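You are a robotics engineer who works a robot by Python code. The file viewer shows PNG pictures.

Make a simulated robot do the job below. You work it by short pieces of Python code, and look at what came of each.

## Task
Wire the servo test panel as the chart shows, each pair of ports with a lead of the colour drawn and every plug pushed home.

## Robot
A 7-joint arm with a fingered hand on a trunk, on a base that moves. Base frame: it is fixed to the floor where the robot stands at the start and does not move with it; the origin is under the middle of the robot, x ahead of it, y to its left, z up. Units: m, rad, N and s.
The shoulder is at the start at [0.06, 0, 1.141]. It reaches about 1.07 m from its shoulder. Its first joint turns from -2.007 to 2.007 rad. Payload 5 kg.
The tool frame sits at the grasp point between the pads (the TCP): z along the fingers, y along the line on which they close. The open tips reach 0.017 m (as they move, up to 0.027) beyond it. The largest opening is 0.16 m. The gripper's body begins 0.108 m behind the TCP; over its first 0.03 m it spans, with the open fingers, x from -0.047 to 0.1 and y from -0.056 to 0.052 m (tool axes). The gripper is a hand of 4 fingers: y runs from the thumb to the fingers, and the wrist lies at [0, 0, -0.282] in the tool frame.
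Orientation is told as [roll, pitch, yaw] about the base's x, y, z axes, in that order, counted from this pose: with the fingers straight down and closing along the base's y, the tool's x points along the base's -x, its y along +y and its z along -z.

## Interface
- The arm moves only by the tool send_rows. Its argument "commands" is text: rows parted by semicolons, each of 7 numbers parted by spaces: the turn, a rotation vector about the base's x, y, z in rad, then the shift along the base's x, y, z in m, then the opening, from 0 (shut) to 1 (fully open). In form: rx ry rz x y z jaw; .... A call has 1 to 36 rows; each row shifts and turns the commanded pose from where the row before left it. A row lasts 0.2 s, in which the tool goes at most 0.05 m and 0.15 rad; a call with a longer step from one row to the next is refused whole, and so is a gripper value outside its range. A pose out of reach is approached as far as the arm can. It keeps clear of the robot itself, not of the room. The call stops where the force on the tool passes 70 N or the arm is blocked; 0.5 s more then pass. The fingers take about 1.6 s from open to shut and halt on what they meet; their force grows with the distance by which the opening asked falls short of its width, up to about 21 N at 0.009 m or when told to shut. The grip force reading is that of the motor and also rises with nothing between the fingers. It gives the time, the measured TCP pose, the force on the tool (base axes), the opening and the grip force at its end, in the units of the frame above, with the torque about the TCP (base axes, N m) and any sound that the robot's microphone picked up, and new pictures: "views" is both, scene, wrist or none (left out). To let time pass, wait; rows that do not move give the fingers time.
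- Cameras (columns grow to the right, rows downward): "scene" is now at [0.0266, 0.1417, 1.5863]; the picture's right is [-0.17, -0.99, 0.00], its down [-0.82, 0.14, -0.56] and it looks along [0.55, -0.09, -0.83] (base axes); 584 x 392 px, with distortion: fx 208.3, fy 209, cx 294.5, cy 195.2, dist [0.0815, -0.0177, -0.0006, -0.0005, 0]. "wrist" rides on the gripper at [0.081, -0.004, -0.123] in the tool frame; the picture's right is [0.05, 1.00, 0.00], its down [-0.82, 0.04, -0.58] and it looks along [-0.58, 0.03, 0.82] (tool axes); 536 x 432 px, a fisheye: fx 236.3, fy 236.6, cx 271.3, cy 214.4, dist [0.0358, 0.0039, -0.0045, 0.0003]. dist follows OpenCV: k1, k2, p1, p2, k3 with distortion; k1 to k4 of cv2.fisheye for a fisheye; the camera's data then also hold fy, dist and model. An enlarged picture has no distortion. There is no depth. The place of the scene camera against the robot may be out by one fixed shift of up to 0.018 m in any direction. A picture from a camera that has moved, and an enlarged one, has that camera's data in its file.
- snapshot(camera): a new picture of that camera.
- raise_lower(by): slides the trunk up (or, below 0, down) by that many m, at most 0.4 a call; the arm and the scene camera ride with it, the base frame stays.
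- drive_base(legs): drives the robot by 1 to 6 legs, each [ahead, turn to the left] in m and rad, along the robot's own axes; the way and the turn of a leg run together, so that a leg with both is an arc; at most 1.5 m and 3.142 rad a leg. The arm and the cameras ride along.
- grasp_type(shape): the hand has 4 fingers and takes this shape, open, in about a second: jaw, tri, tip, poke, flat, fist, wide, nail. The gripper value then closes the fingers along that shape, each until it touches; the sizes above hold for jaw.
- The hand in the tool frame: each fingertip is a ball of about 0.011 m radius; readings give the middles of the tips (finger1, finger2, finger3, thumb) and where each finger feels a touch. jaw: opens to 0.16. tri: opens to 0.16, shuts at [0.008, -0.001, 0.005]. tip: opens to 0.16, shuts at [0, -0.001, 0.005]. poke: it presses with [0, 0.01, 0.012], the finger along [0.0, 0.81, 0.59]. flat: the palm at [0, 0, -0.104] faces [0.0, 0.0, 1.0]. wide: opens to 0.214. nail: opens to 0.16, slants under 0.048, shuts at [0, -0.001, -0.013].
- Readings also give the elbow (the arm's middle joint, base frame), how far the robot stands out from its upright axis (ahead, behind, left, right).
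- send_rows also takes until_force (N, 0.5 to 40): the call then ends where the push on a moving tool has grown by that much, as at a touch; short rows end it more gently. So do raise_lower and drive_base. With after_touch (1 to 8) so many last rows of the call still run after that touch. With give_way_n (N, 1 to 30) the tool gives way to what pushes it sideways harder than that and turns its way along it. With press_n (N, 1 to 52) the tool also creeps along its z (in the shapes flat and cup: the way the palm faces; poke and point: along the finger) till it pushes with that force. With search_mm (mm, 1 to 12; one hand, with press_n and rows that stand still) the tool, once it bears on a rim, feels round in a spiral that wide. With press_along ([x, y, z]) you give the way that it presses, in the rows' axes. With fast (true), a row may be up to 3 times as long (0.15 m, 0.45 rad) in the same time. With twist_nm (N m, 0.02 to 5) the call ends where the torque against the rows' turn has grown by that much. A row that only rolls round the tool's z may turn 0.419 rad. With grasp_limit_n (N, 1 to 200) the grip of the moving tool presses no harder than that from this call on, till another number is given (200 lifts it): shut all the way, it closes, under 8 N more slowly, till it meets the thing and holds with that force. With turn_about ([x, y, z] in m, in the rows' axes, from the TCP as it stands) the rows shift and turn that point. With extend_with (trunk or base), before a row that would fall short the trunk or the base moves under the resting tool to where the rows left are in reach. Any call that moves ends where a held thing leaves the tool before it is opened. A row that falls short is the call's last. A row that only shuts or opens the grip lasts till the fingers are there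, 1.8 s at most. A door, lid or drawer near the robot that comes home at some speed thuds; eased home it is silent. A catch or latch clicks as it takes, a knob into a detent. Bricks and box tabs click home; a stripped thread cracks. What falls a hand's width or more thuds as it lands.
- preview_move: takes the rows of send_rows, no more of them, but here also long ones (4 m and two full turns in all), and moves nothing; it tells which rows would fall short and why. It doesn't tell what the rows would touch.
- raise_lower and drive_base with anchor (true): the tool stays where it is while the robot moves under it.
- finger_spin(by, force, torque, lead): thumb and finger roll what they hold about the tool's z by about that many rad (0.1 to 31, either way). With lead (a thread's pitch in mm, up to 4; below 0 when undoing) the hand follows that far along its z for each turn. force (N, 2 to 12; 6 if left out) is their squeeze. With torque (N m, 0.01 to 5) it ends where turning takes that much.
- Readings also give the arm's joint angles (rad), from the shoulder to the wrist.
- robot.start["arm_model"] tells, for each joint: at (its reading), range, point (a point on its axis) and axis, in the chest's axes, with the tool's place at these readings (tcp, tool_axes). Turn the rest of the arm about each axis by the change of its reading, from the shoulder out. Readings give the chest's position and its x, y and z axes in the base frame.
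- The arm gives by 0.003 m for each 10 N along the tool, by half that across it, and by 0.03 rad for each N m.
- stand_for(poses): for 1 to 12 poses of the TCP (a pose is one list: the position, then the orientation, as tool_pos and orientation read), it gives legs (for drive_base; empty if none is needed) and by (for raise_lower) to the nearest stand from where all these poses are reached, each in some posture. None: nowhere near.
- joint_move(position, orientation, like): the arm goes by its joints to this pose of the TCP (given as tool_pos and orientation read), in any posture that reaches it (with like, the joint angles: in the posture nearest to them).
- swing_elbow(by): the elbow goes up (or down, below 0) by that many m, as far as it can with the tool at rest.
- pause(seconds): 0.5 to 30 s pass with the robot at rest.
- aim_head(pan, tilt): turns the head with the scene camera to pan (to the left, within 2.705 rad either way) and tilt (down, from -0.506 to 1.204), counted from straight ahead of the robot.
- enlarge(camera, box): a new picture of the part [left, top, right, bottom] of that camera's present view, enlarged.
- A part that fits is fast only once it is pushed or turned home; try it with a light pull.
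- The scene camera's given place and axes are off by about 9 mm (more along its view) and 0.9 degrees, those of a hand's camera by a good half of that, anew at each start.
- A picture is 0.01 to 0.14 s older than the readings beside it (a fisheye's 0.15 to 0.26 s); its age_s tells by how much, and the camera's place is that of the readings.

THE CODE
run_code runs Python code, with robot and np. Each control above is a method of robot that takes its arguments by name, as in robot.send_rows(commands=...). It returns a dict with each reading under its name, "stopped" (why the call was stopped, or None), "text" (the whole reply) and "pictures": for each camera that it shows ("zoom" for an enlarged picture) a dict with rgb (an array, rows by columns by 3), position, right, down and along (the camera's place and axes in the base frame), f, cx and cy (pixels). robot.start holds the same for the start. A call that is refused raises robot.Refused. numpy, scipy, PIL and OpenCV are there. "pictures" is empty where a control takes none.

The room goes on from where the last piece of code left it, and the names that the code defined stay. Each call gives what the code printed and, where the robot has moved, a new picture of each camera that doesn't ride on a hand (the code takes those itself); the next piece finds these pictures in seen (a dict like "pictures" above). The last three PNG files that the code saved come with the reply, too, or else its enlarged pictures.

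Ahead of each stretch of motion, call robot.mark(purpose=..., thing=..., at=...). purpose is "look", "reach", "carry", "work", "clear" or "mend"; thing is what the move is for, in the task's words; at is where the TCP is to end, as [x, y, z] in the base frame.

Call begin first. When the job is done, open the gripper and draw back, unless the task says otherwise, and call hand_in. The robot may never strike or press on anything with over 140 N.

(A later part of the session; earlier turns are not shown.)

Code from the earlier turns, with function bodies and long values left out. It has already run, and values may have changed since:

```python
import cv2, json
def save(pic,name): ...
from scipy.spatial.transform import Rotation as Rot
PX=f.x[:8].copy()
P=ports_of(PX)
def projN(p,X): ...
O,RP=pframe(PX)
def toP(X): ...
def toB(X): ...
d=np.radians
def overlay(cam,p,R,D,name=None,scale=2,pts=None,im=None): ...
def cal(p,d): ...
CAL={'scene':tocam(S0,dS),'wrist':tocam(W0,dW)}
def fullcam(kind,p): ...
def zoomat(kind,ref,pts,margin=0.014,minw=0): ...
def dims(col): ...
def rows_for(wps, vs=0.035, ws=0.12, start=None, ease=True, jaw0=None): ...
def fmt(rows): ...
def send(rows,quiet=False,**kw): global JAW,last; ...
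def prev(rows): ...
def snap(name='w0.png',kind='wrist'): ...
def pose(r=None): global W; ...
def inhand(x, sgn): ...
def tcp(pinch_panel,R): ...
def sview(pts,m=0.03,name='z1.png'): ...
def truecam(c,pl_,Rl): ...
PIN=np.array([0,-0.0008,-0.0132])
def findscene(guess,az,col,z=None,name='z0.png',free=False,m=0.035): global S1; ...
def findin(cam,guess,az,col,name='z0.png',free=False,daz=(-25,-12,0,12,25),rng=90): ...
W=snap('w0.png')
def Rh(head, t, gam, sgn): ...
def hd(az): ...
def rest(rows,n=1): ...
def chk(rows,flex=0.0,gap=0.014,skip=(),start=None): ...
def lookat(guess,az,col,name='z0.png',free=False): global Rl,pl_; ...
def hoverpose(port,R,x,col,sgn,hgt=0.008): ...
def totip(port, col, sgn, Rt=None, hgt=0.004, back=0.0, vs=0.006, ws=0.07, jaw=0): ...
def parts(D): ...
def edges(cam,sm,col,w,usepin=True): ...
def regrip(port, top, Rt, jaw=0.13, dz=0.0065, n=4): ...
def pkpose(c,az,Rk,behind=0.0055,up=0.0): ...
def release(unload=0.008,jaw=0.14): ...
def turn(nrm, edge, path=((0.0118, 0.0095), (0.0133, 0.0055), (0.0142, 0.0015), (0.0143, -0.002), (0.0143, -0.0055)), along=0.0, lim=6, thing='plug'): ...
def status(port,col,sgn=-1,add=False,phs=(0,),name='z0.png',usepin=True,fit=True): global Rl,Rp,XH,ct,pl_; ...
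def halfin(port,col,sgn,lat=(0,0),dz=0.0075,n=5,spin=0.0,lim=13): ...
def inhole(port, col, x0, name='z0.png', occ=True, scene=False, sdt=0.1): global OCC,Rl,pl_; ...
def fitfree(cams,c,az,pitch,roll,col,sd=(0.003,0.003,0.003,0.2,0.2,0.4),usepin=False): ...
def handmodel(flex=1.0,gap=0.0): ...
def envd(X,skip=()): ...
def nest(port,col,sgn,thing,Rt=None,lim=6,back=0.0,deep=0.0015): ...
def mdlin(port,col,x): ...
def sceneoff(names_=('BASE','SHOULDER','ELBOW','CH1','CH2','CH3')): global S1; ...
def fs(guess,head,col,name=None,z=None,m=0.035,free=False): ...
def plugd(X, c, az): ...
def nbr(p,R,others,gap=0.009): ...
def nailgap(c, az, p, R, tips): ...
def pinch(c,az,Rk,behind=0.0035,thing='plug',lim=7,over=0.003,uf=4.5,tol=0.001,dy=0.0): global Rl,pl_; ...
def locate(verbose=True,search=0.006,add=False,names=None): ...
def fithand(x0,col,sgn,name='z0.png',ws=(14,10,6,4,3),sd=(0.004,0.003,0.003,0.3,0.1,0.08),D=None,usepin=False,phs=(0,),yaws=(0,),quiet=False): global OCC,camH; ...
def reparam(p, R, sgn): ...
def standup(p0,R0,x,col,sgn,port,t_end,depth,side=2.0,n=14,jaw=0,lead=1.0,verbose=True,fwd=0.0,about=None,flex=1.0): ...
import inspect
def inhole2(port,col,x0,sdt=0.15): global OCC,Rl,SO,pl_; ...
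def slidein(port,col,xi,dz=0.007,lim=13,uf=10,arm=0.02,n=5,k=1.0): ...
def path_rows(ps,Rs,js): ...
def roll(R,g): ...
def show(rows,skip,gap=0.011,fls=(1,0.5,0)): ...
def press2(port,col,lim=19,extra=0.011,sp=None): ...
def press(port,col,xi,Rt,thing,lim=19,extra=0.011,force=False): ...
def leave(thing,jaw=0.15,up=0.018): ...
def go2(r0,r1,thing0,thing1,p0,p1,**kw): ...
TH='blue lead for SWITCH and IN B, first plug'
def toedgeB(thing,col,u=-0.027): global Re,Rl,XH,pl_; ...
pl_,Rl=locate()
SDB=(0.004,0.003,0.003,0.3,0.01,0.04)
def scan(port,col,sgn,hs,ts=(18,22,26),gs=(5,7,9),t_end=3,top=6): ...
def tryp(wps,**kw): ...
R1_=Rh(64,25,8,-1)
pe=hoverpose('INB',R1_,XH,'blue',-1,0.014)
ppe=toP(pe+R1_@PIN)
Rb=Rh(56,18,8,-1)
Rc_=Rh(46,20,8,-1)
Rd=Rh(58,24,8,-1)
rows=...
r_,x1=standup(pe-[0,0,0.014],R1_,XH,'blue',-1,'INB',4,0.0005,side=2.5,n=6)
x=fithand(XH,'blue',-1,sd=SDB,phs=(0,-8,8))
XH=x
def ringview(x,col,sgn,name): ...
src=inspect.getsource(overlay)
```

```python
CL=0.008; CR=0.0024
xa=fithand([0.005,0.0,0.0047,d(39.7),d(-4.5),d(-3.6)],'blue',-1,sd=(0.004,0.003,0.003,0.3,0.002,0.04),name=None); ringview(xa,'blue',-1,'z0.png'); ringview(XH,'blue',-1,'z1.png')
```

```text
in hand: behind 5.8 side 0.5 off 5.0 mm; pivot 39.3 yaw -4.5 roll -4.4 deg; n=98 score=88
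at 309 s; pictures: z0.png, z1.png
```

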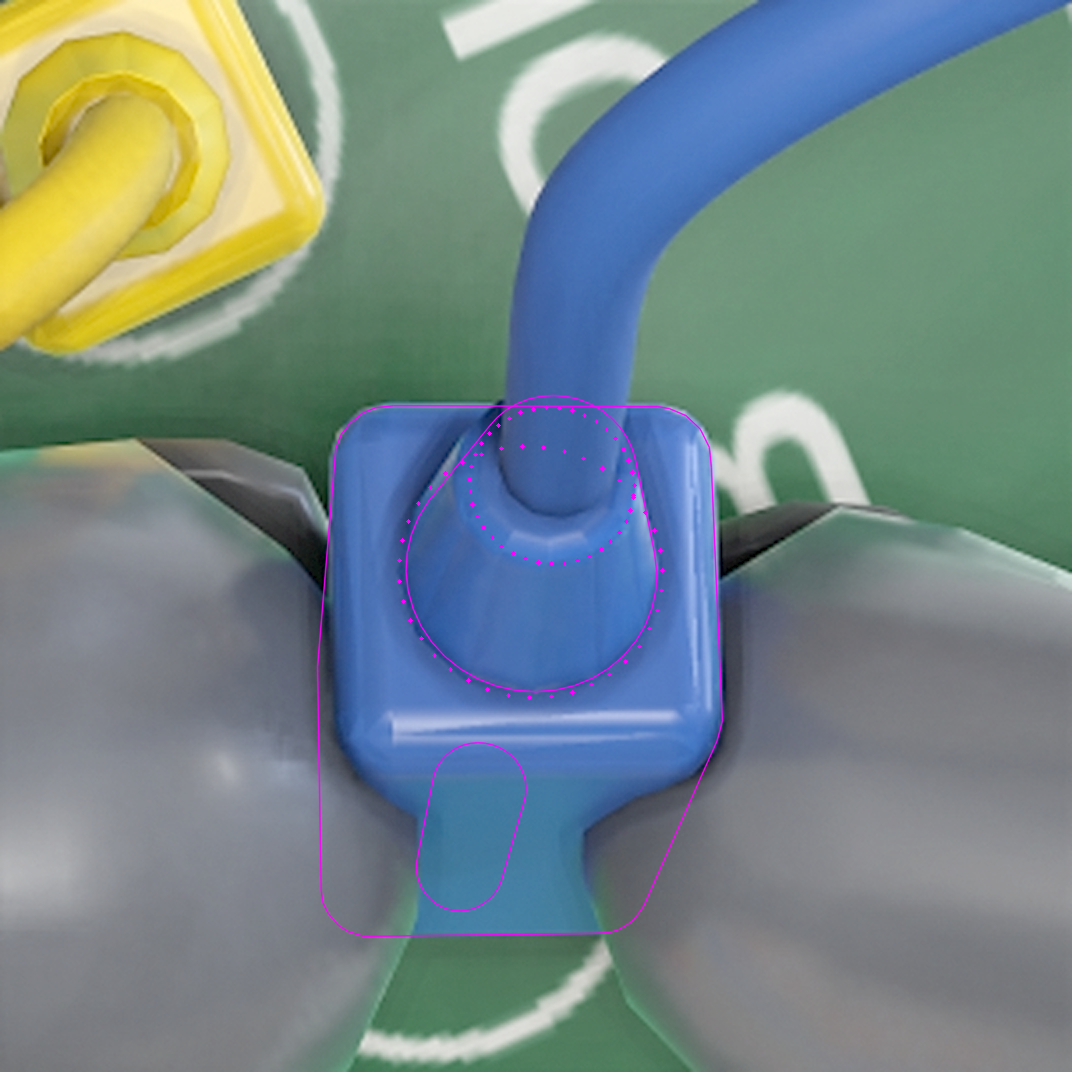

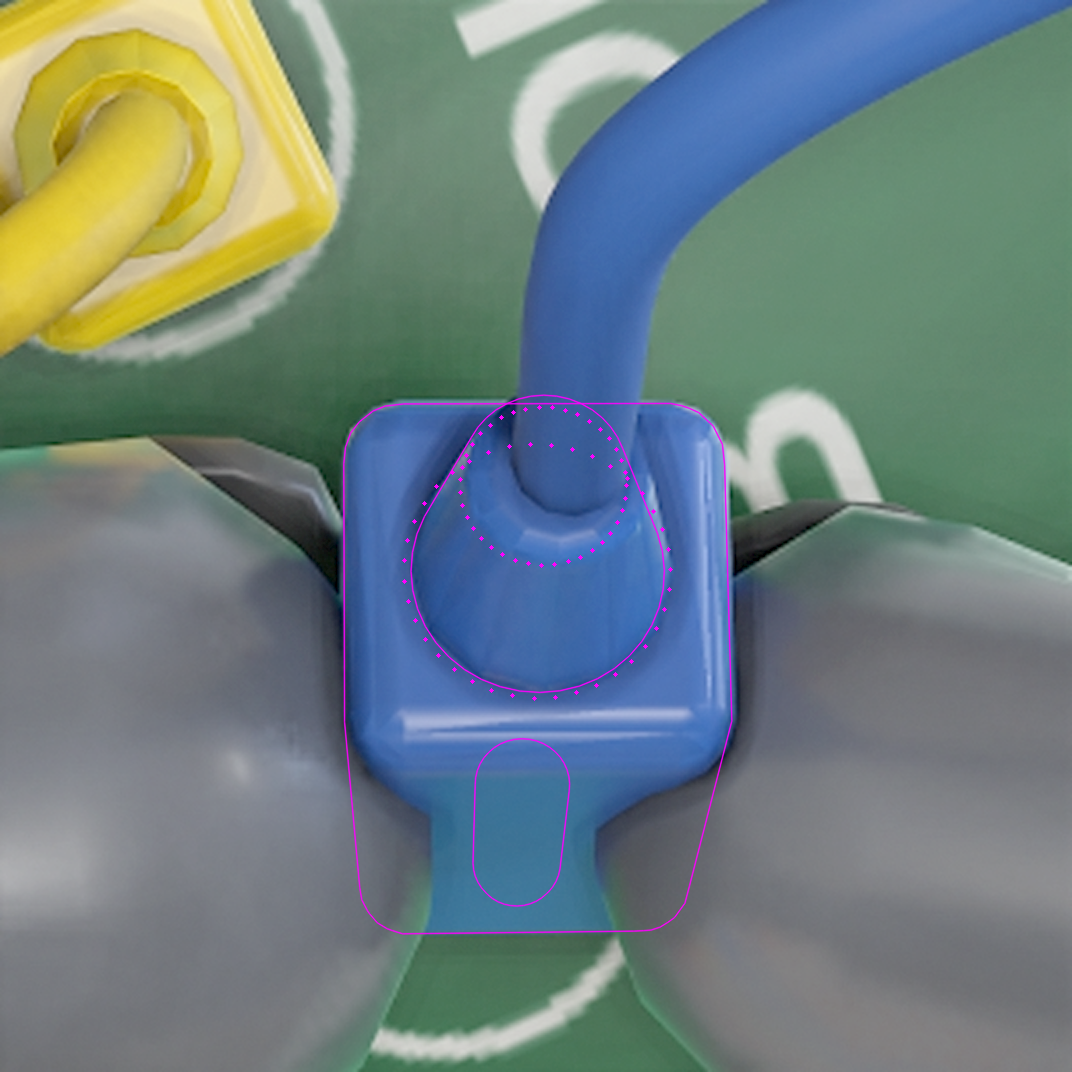

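```python
SDB=(0.004,0.003,0.003,0.3,0.002,0.04); XH=fithand([0.005,0.0,0.0047,d(39.7),d(-3.6),d(-3.6)],'blue',-1,sd=SDB,name=None); status('INB','blue',-1,fit=False)
nest('INB','blue',-1,TH+', into IN B',lim=5)
x=fithand(XH,'blue',-1,sd=SDB,name='z1.png')
rows,x1=standup(pl_,Rl,XH,'blue',-1,'INB',4,0.0007,side=2.5,n=12)
```

```text
in hand: behind 5.7 side 0.6 off 5.0 mm; pivot 39.4 yaw -3.5 roll -4.2 deg; n=109 score=93
rings 12 shift [-0.3 -3.5 -1.3] rot [-1.3 -0.2 -1.1] rms 0.48
tip centre - hole (mm) [-1.23 -0.78 11.16] axis [ 0.129  0.411 -0.902] off vertical 25.5 [('nail/OUT', 5.3), ('thumb/OUT', 7.0), ('outer-1/panel', 15.4)]
stop:  | t 311.2 TCP [ 0.1089 -0.0918  0.0174] F [0.4 0.7 0.9] M [-0.03 -0.04  0.02] gap 0.0047 grip 4.7 q [ 0.42  1.11  0.97  1.52 -1.76  1.8  -2.85]
   mean force: [0.32, -0.37, 0.77] | touch: [-, [0.0001, 0.006, -0.0127], -, [0.0001, -0.0057, -0.0126]]
rings 11 shift [ 0.6 -3.2  0.1] rot [-0.8  0.8 -1.8] rms 0.49
tip centre - hole (mm) [ 0.61  0.41 -0.66] axis [ 0.131  0.412 -0.902] off vertical 25.6 [('outer-1/panel', 3.5), ('nail/OUT', 3.7), ('thumb/OUT', 4.1)]
in hand: behind 6.0 side 0.8 off 5.2 mm; pivot 39.3 yaw -3.5 roll -4.6 deg; n=111 score=88
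pivot by 47 [('outer-1/panel', 3.5), ('outer-1/panel', 5.4), ('outer-1/panel', 7.3), ('outer-1/panel', 9.1), ('outer-1/panel', 10.7), ('outer-1/panel', 12.2), ('outer-1/panel', 13.6)] then [5.7 0.6 5. ] roll 8.0 7 mm lower: [('outer-1/panel', 6.6), ('nail/panel', 8.4), ('thumb/panel', 10.4)]
at 311 s; pictures: scene, z0.png, z1.png
```

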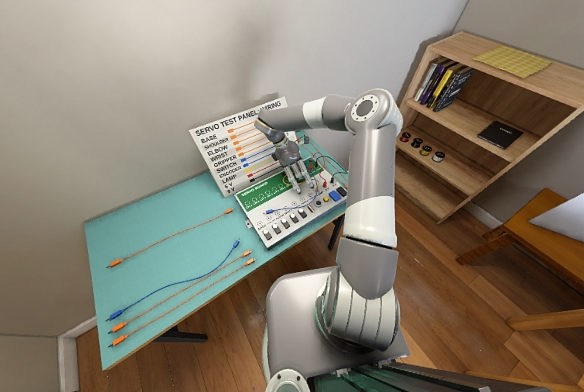

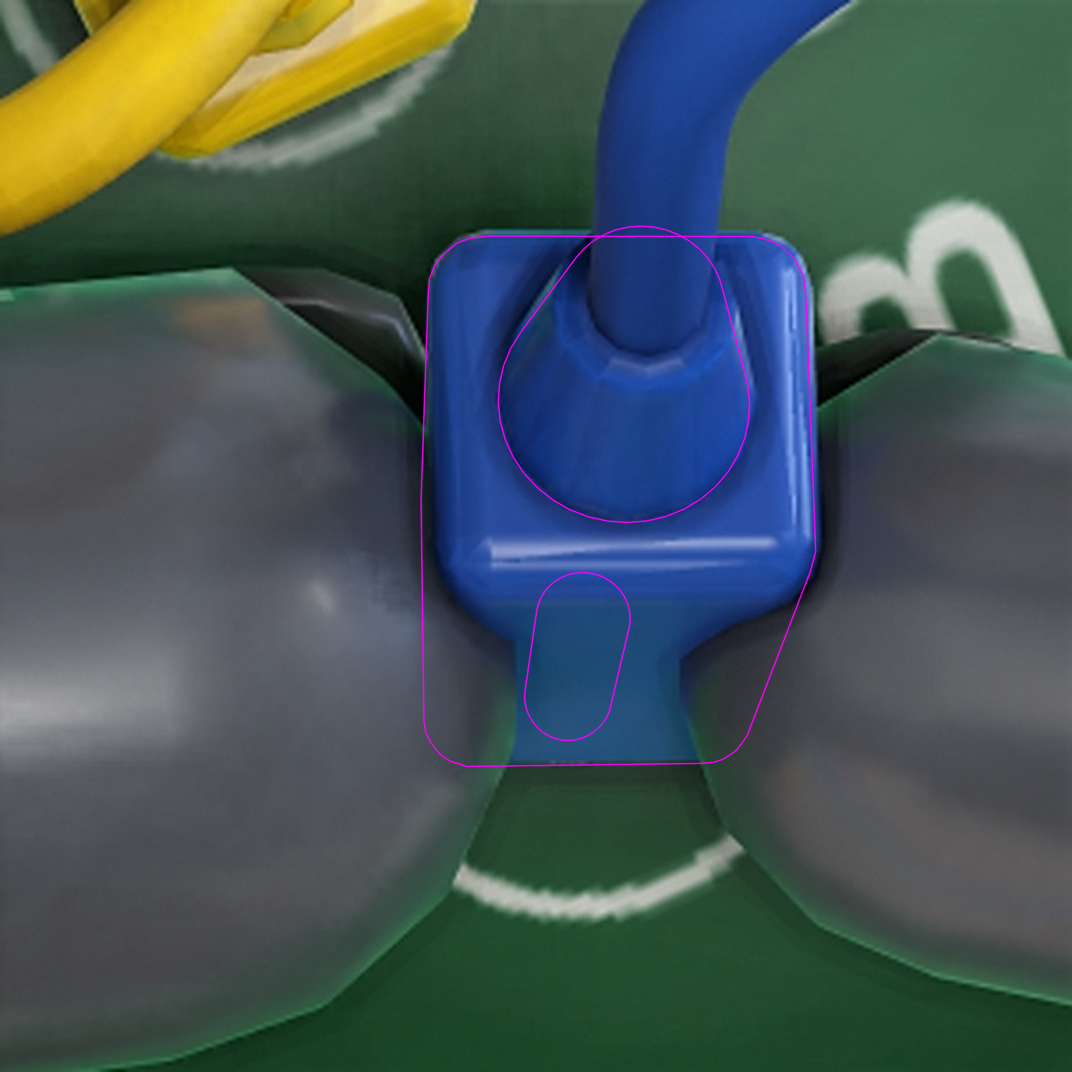

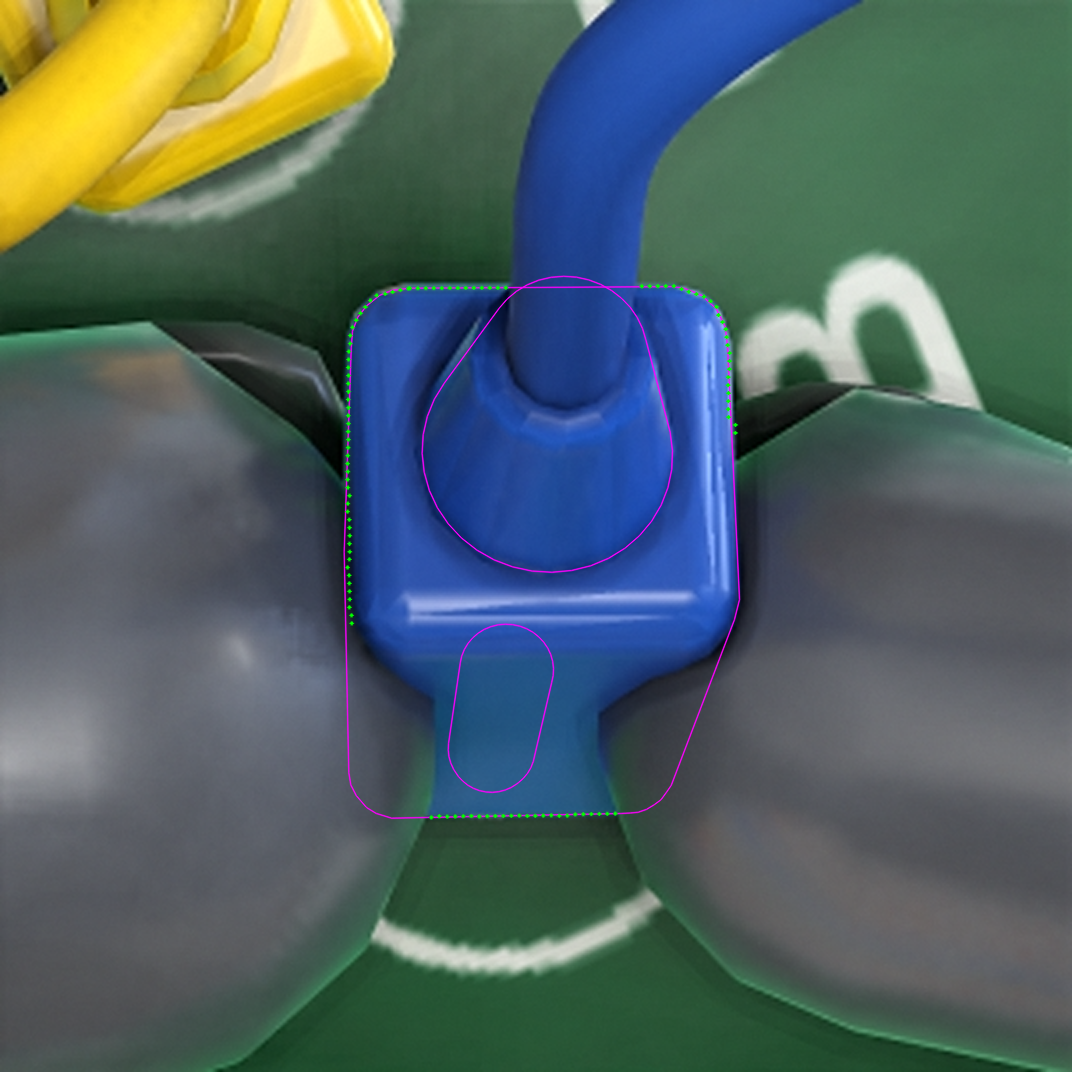

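```python
rows,x1=standup(pl_-[0,0,0.0007],Rl,XH,'blue',-1,'INB',5,0.0016,side=1.0,n=12); rows=np.r_[[[0,0,0,0,0,-0.0007,0]],rows]
robot.mark(purpose='work',thing=TH+', into IN B',at=list(standup.end[0]))
send(rest(rows,1),grasp_limit_n=5,until_force=7); XH=x1; xi=inhole('INB','blue',[0.011,PX[3]+d(64),0,0],sdt=0.15)
```

```text
pivot by 46 [('outer-1/panel', 2.8), ('outer-1/panel', 4.2), ('outer-1/panel', 5.6), ('outer-1/panel', 6.8), ('outer-1/panel', 7.9), ('outer-1/panel', 8.8), ('outer-1/panel', 9.6)] then [5.7 0.6 5. ] roll 6.5 7 mm lower: [('outer-1/panel', 2.6), ('outer+1/panel', 7.6), ('nail/panel', 7.9)]
stop:  | t 314.3 TCP [ 0.1149 -0.074   0.0158] F [ 0.  -0.2 -0.5] M [0. 0. 0.] gap 0.0049 grip 5.3 q [ 0.67  1.19  1.2   1.6  -1.64  1.62 -2.86]
   touch: [-, [0.0005, 0.0062, -0.0124], -, [-0.0001, -0.0052, -0.0132]]
INB gap 14.87 mm spin 67 tilt u -1.3 v -5.4 deg n 47 score 24 pinch [ 2.6  3.4 29. ]
at 314 s; pictures: scene, z0.png
```

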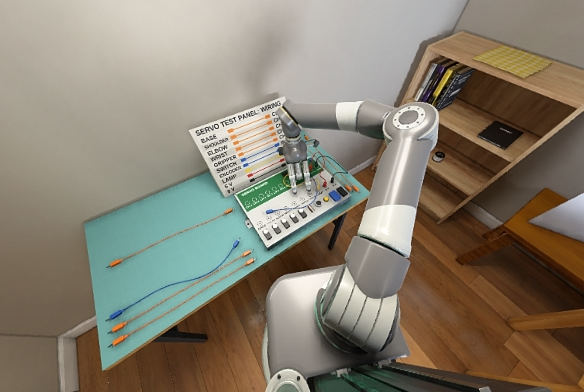

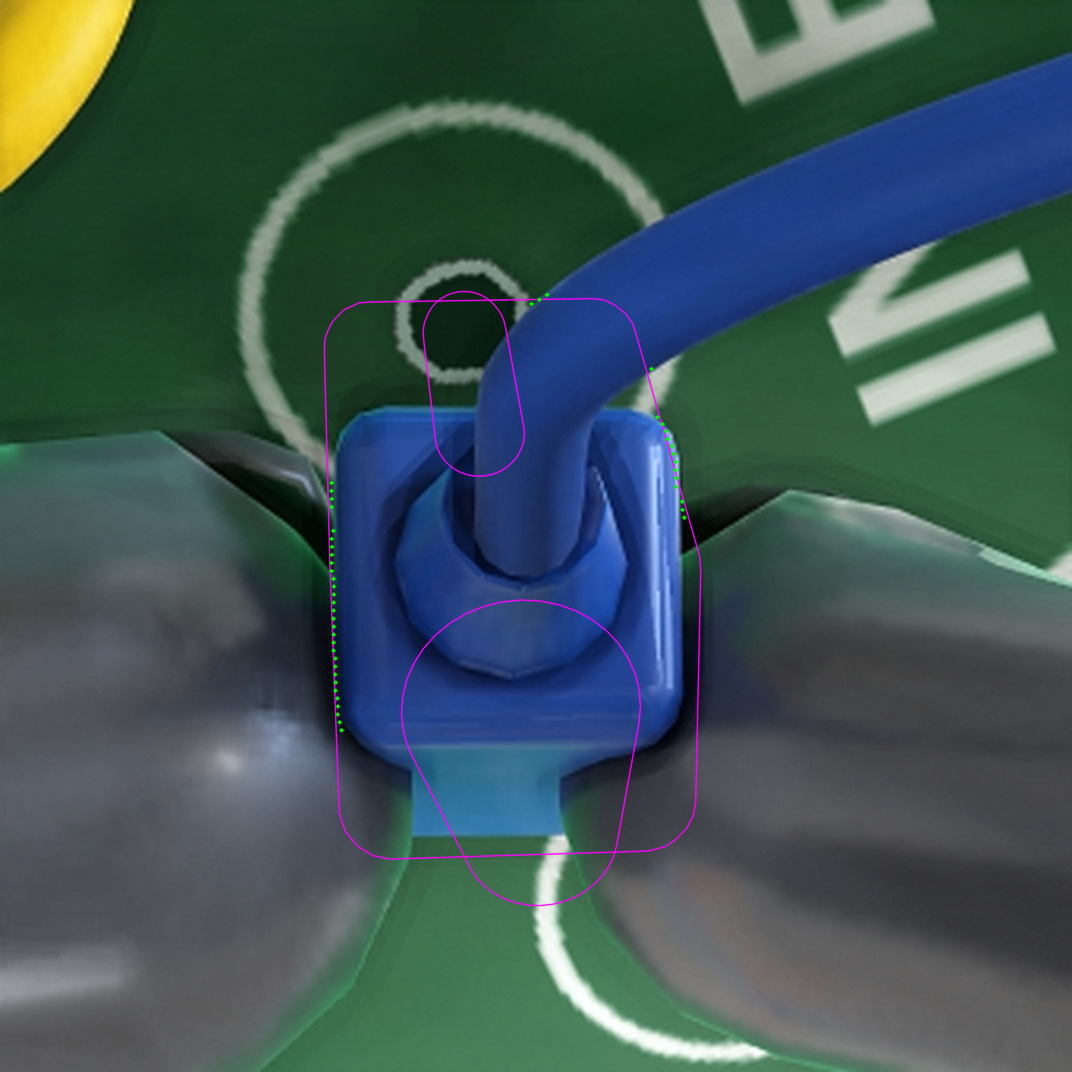

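```python
XH=fithand([0.0045,0.0006,0.0047,d(44),d(-3.6),d(-4)],'blue',-1,sd=SDB,name='z1.png'); status('INB','blue',-1,fit=False); ringview(XH,'blue',-1,'z0.png')
```

```text
in hand: behind 6.0 side 0.7 off 5.2 mm; pivot 44.2 yaw -3.5 roll -3.7 deg; n=107 score=99
rings 13 shift [-0.8 -2.   0.7] rot [-3.1  3.1 -1.4] rms 0.4
tip centre - hole (mm) [ 8.13 18.96  1.98] axis [ 0.251  0.602 -0.758] off vertical 40.7 [('outer-1/panel', 9.1), ('outer+1/panel', 14.5), ('nail/panel', 14.5)]
at 314 s; pictures: z1.png, z0.png
```

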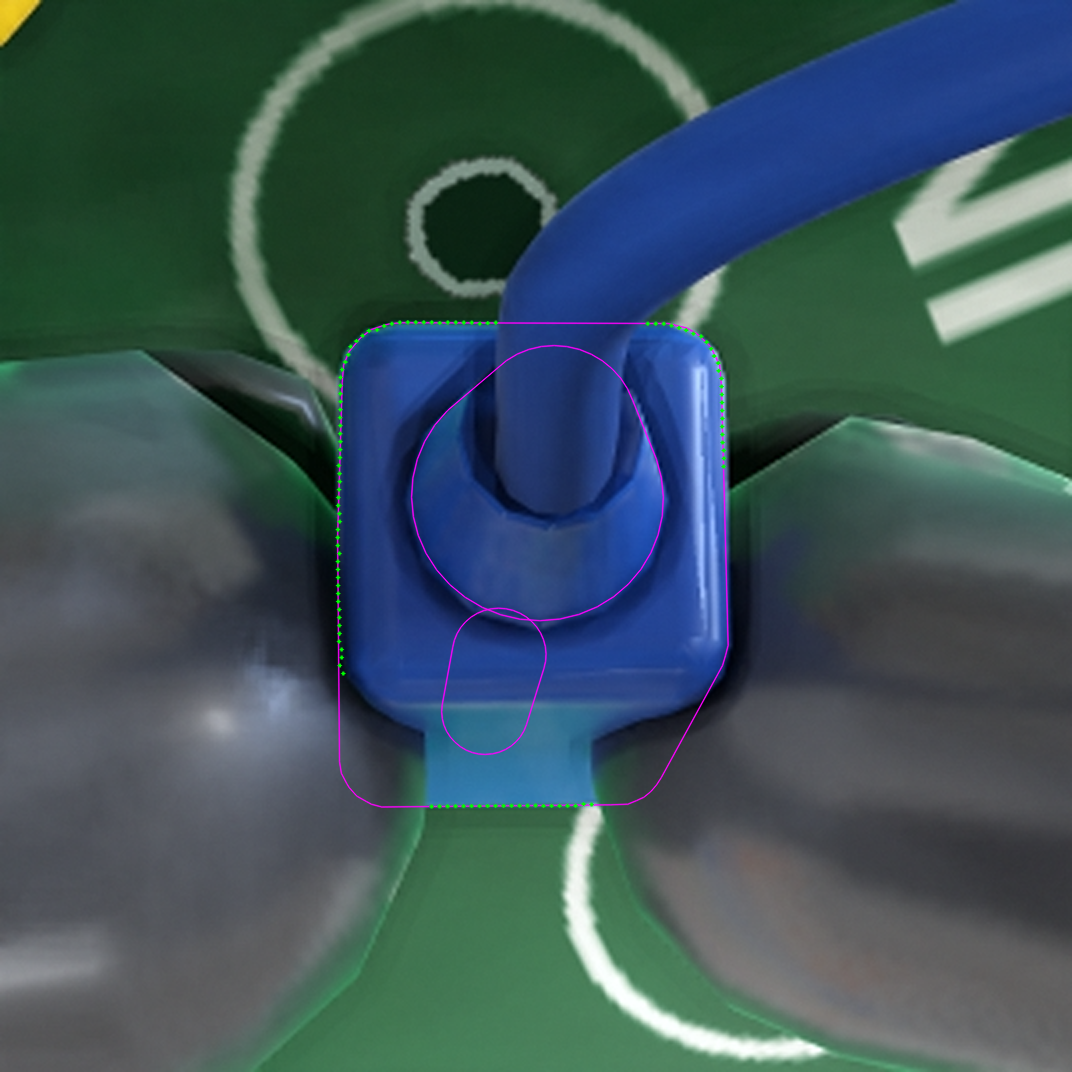

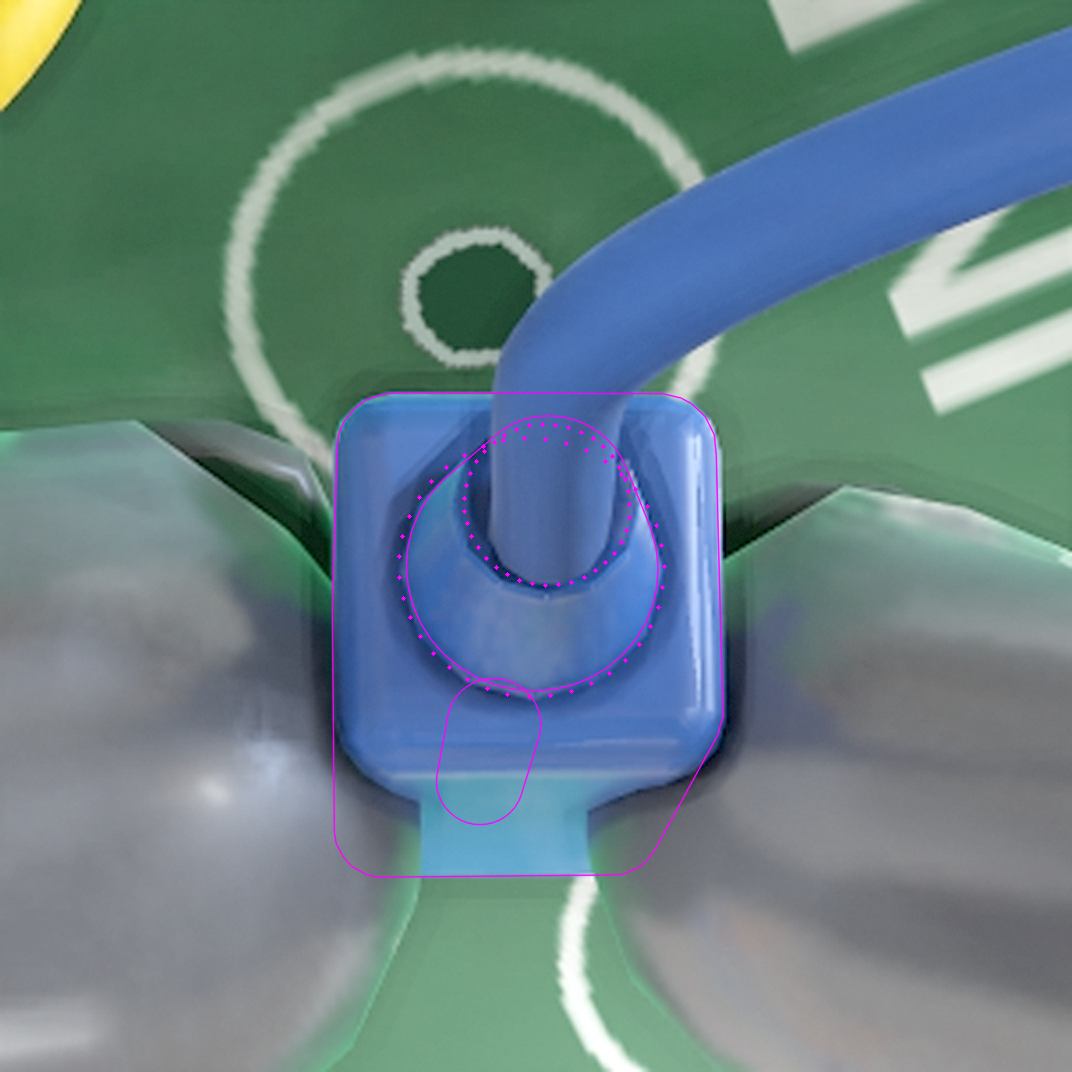

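```python
def setb(x,b,sgn):
    pc,Rc=pose(); cp=Rc.T@(np.array(cal(fullcam('wrist',W),CAL['wrist'])['position'])-pc); p,R=inhand(x,sgn); v=(p-R[:,0]*0.008)-cp; v/=np.linalg.norm(v); q=v@R; s=(b-x[0])/q[0]
    y=x.copy(); y[:3]+=s*np.array([q[0],q[1],-q[2]]); print('set',(y[:3]*1000).round(1)); return y
def nest(port,col,sgn,thing,Rt=None,lim=6,back=0.0,deep=0.0035,uf=2.5,up=0.0):
    r1=totip(port,col,sgn,Rt,0.0035,back=back,vs=0.005); n=int(round((0.0035+deep)/0.0012))
    if up: r1=np.r_[[[0,0,0,0,0,up,0]],r1]; r1[-1,5]-=up
    robot.mark(purpose='work',thing=thing,at=list(hoverpose(port,Rl if Rt is None else Rt,XH,col,sgn,0.0)))
    rows=np.r_[r1,[[0,0,0,0,0,-(0.0035+deep)/n,0]]*n]
    send(rest(rows,2),grasp_limit_n=lim,until_force=uf); status(port,col,sgn,fit=False)
    cam=truecam(cal(zoomat('wrist',W,[P[port],pl_+Rl@PIN],0.012),CAL['wrist']),pl_,Rl); p_,R_=inhand(XH,sgn); overlay(cam,pl_+Rl@p_,Rl@R_,dims(col),name='z0.png')
XH=setb(XH,0.004,-1); Rt=Rh(64,23,8,-1)
r1=totip('INB','blue',-1,Rt,0.006,vs=0.008,ws=0.09); r1[0,5]+=0.002; r1[-1,5]-=0.002; chk(r1,flex=1,gap=0,start=(pl_,Rl),skip=('INB',))
robot.mark(purpose='mend',thing=TH+', back over IN B',at=list(hoverpose('INB',Rt,XH,'blue',-1,0.006)))
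send(rest(r1,2),grasp_limit_n=6); XH=setb(fithand(XH,'blue',-1,sd=SDB,name='z1.png'),0.004,-1); status('INB','blue',-1,fit=False)
nest('INB','blue',-1,TH+', into IN B',lim=5)
x=fithand(XH,'blue',-1,sd=SDB,name='z1.png')
```

```text
set [4.  0.6 4.7]
n 4 clear [('nail/OUT', 3.3), ('nail/OUT', 4.8), ('nail/OUT', 6.5)] end nail/OUT 4.8
stop:  | t 315.8 TCP [ 0.1118 -0.089   0.0229] F [-0.5  0.2  0.1] M [0.01 0.02 0.  ] gap 0.0048 grip 5.8 q [ 0.46  1.12  1.01  1.52 -1.76  1.8  -2.86]
   mean force: [-0.58, 0.28, 0.18] | touch: [-, [0.0001, 0.0063, -0.0111], -, [0.0004, -0.0056, -0.0123]]
in hand: behind 5.6 side 0.7 off 5.0 mm; pivot 44.4 yaw -3.5 roll -4.0 deg; n=106 score=95
set [4.  0.6 4.7]
rings 13 shift [-1.1 -2.6 -0.1] rot [ 7.2 -3.  -1.8] rms 0.69
tip centre - hole (mm) [1.28 0.35 5.83] axis [ 0.11   0.386 -0.916] off vertical 23.7 [('nail/OUT', 5.9), ('thumb/OUT', 7.1), ('outer-1/panel', 10.1)]
stop: stopped in row 7: the force on the tool changed by as much as was aske | t 317.6 TCP [ 0.1096 -0.0914  0.017 ] F [-0.5  0.   1.4] M [ 0.01 -0.07  0.  ] gap 0.005 grip 4.6 q [ 0.46  1.12  1.    1.52 -1.76  1.78 -2.85]
   touch: [-, [0.0, 0.0049, -0.011], -, [0.0003, -0.0061, -0.0139]]
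rings 13 shift [ 0.  -2.7  0. ] rot [-0.5 -0.9 -1.7] rms 0.41
tip centre - hole (mm) [ 0.12  0.06 -0.49] axis [ 0.107  0.38  -0.919] off vertical 23.3 [('outer-1/panel', 3.7), ('nail/OUT', 4.9), ('thumb/OUT', 5.1)]
in hand: behind 5.3 side 0.6 off 4.9 mm; pivot 44.4 yaw -3.5 roll -3.6 deg; n=109 score=102
at 318 s; pictures: scene, z0.png, z1.png
```

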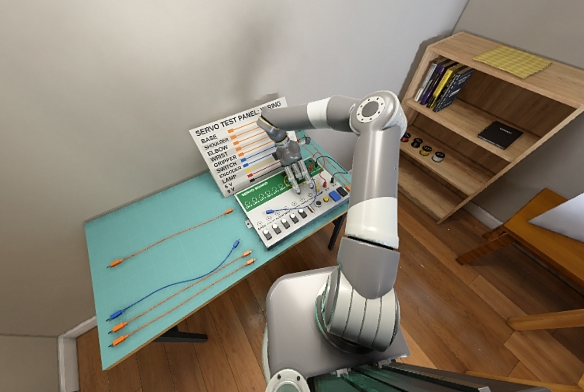

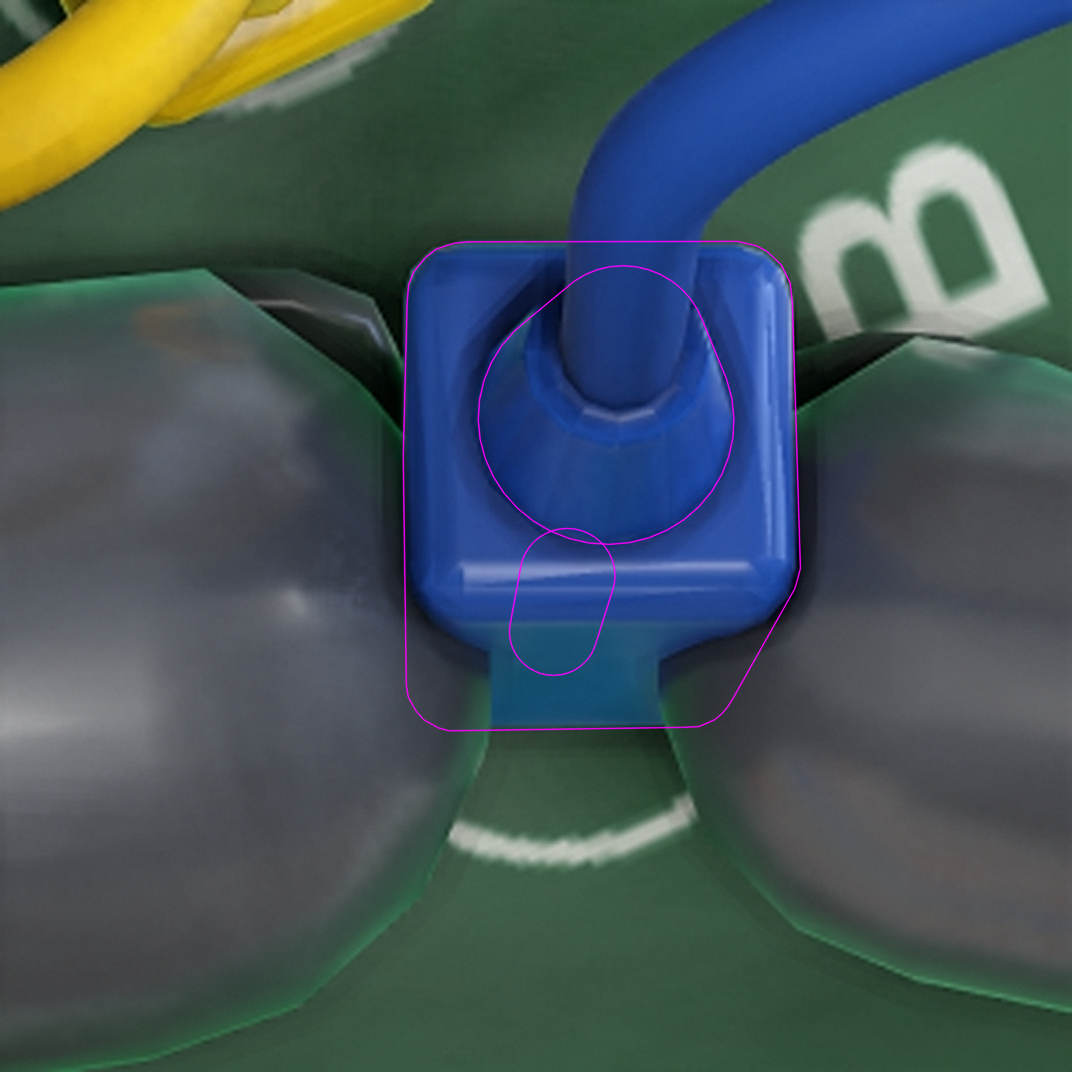

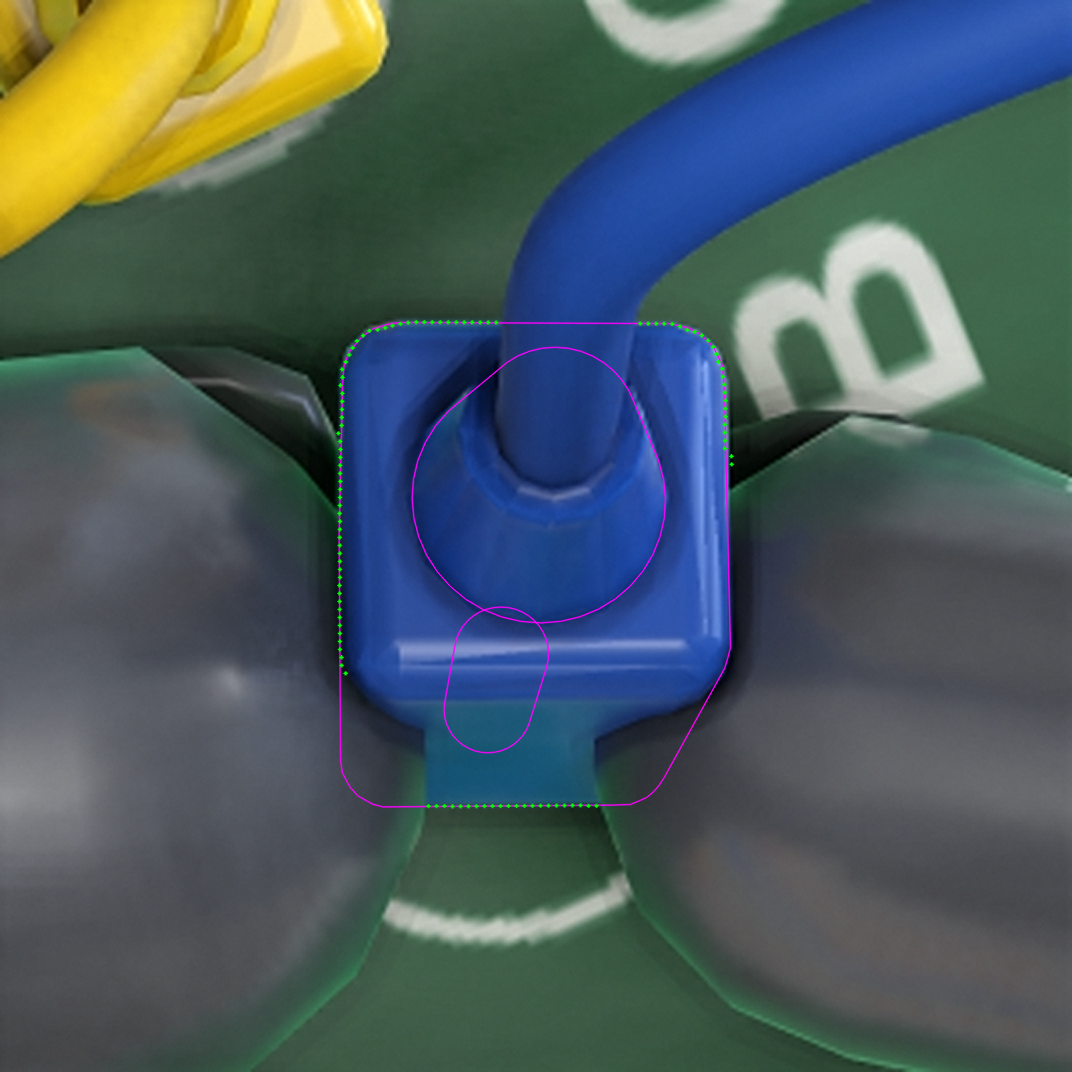

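```python
rows,x1=standup(pl_,Rl,XH,'blue',-1,'INB',5,0.002,side=0.5,n=12)
robot.mark(purpose='work',thing=TH+', into IN B',at=list(standup.end[0]))
send(rest(rows,1),grasp_limit_n=5,until_force=7); XH=x1; xi=inhole('INB','blue',[0.011,PX[3]+d(64),0,0],sdt=0.15)
```

```text
pivot by 41 [('outer-1/panel', 3.7), ('outer-1/panel', 4.4), ('outer-1/panel', 5.1), ('outer-1/panel', 5.6), ('outer-1/panel', 5.9), ('outer-1/panel', 6.2), ('outer-1/panel', 6.3)] then [4.  0.6 4.7] roll 5.7 7 mm lower: [('outer-1/panel', -0.7), ('outer+1/panel', 4.4), ('nail/panel', 6.0)]
stop:  | t 320.9 TCP [ 0.1145 -0.0761  0.0142] F [ 0.2 -0.3  1.4] M [-0.03  0.01  0.01] gap 0.005 grip 2.6 q [ 0.68  1.19  1.2   1.61 -1.64  1.59 -2.83]
   touch: [-, [0.0013, 0.005, -0.012], -, [0.001, -0.0066, -0.0117]]
INB gap 10.78 mm spin 67 tilt u -0.7 v -4.3 deg n 136 score 116 pinch [ 2.3  3.3 26.6]
at 321 s; pictures: scene, z0.png
```

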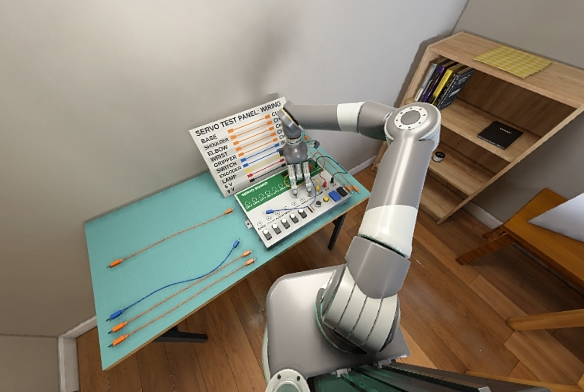

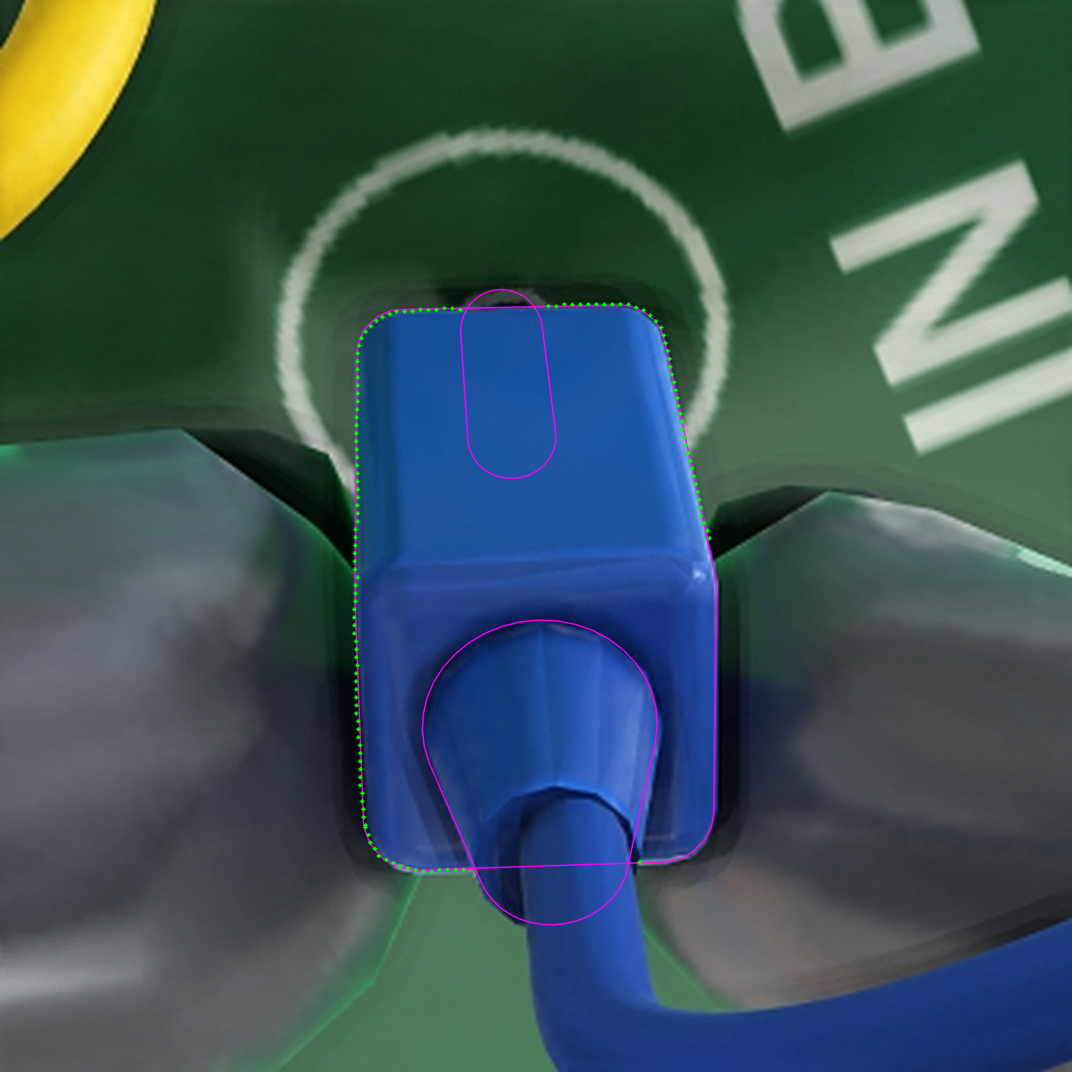

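```python
def slidein(port,col,xi,dz=0.007,lim=13,uf=10,arm=0.03,n=4,k=0.6,dlean=0.0,sgn=1):
    lat=-np.array([xi[2],xi[3],0])*arm*k
    yv=Rl[:,1]; rv=yv*d(dlean)*(-sgn)*(-1); Q=Rot.from_rotvec(rv).as_matrix(); sh=Rl@PIN-Q@Rl@PIN
    rows=np.array([np.r_[rv,sh+RP@lat+[0,0,-0.0005],0]]+[[0,0,0,0,0,-dz/n,0]]*n,float); chk(rows,flex=1,gap=0,start=(pl_,Rl),skip=(port,))
    hv=np.cross(yv*[1,1,0],[0,0,1.])*(-sgn); print('lean %.1f -> %.1f'%(np.degrees(np.arcsin(-Rl[:,2]@hv)),np.degrees(np.arcsin(-(Q@Rl)[:,2]@hv))))
    return rest(rows,1)
r_=slidein('INB','blue',xi,dz=0.005,dlean=4,sgn=-1); r_=slidein('INB','blue',xi,dz=0.005,dlean=-4,sgn=-1)
```

```text
n 5 clear [('outer-1/panel', 1.9), ('outer-1/panel', 3.2), ('outer-1/panel', 4.4)] end outer-1/panel 1.9
lean 4.9 -> 0.9
n 5 clear [('outer-1/panel', -2.0), ('outer-1/panel', -0.8), ('outer-1/panel', 0.5)] end outer-1/panel -2.0
lean 4.9 -> 8.9
at 321 s; pictures: none, as the robot has not moved
```

```python
r_=slidein('INB','blue',xi,dz=0.0055,dlean=4,sgn=-1)
robot.mark(purpose='work',thing=TH+', into IN B',at=list(pose()[0]-[0,0,0.006]))
send(r_,grasp_limit_n=13,until_force=10); xi=inhole('INB','blue',[0.005,xi[1],0,0]); q=snap('z1.png')
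```

```text
n 5 clear [('outer-1/panel', 1.4), ('outer-1/panel', 2.8), ('outer-1/panel', 4.2)] end outer-1/panel 1.4
lean 4.9 -> 0.9
stop:  | t 322.3 TCP [ 0.1158 -0.0738  0.0099] F [ 1.5 -2.1  3.5] M [-0.03 -0.04 -0.05] gap 0.0053 grip 13.2 q [ 0.72  1.22  1.22  1.61 -1.61  1.56 -2.84]
   touch: [-, [0.0021, 0.0048, -0.0091], -, [0.0045, -0.0066, -0.0068]]
INB gap 7.63 mm spin 66 tilt u 0.1 v -1.3 deg n 144 score 123 pinch [ 3.1  5.3 21.9]
at 322 s; pictures: scene, z0.png, z1.png
```

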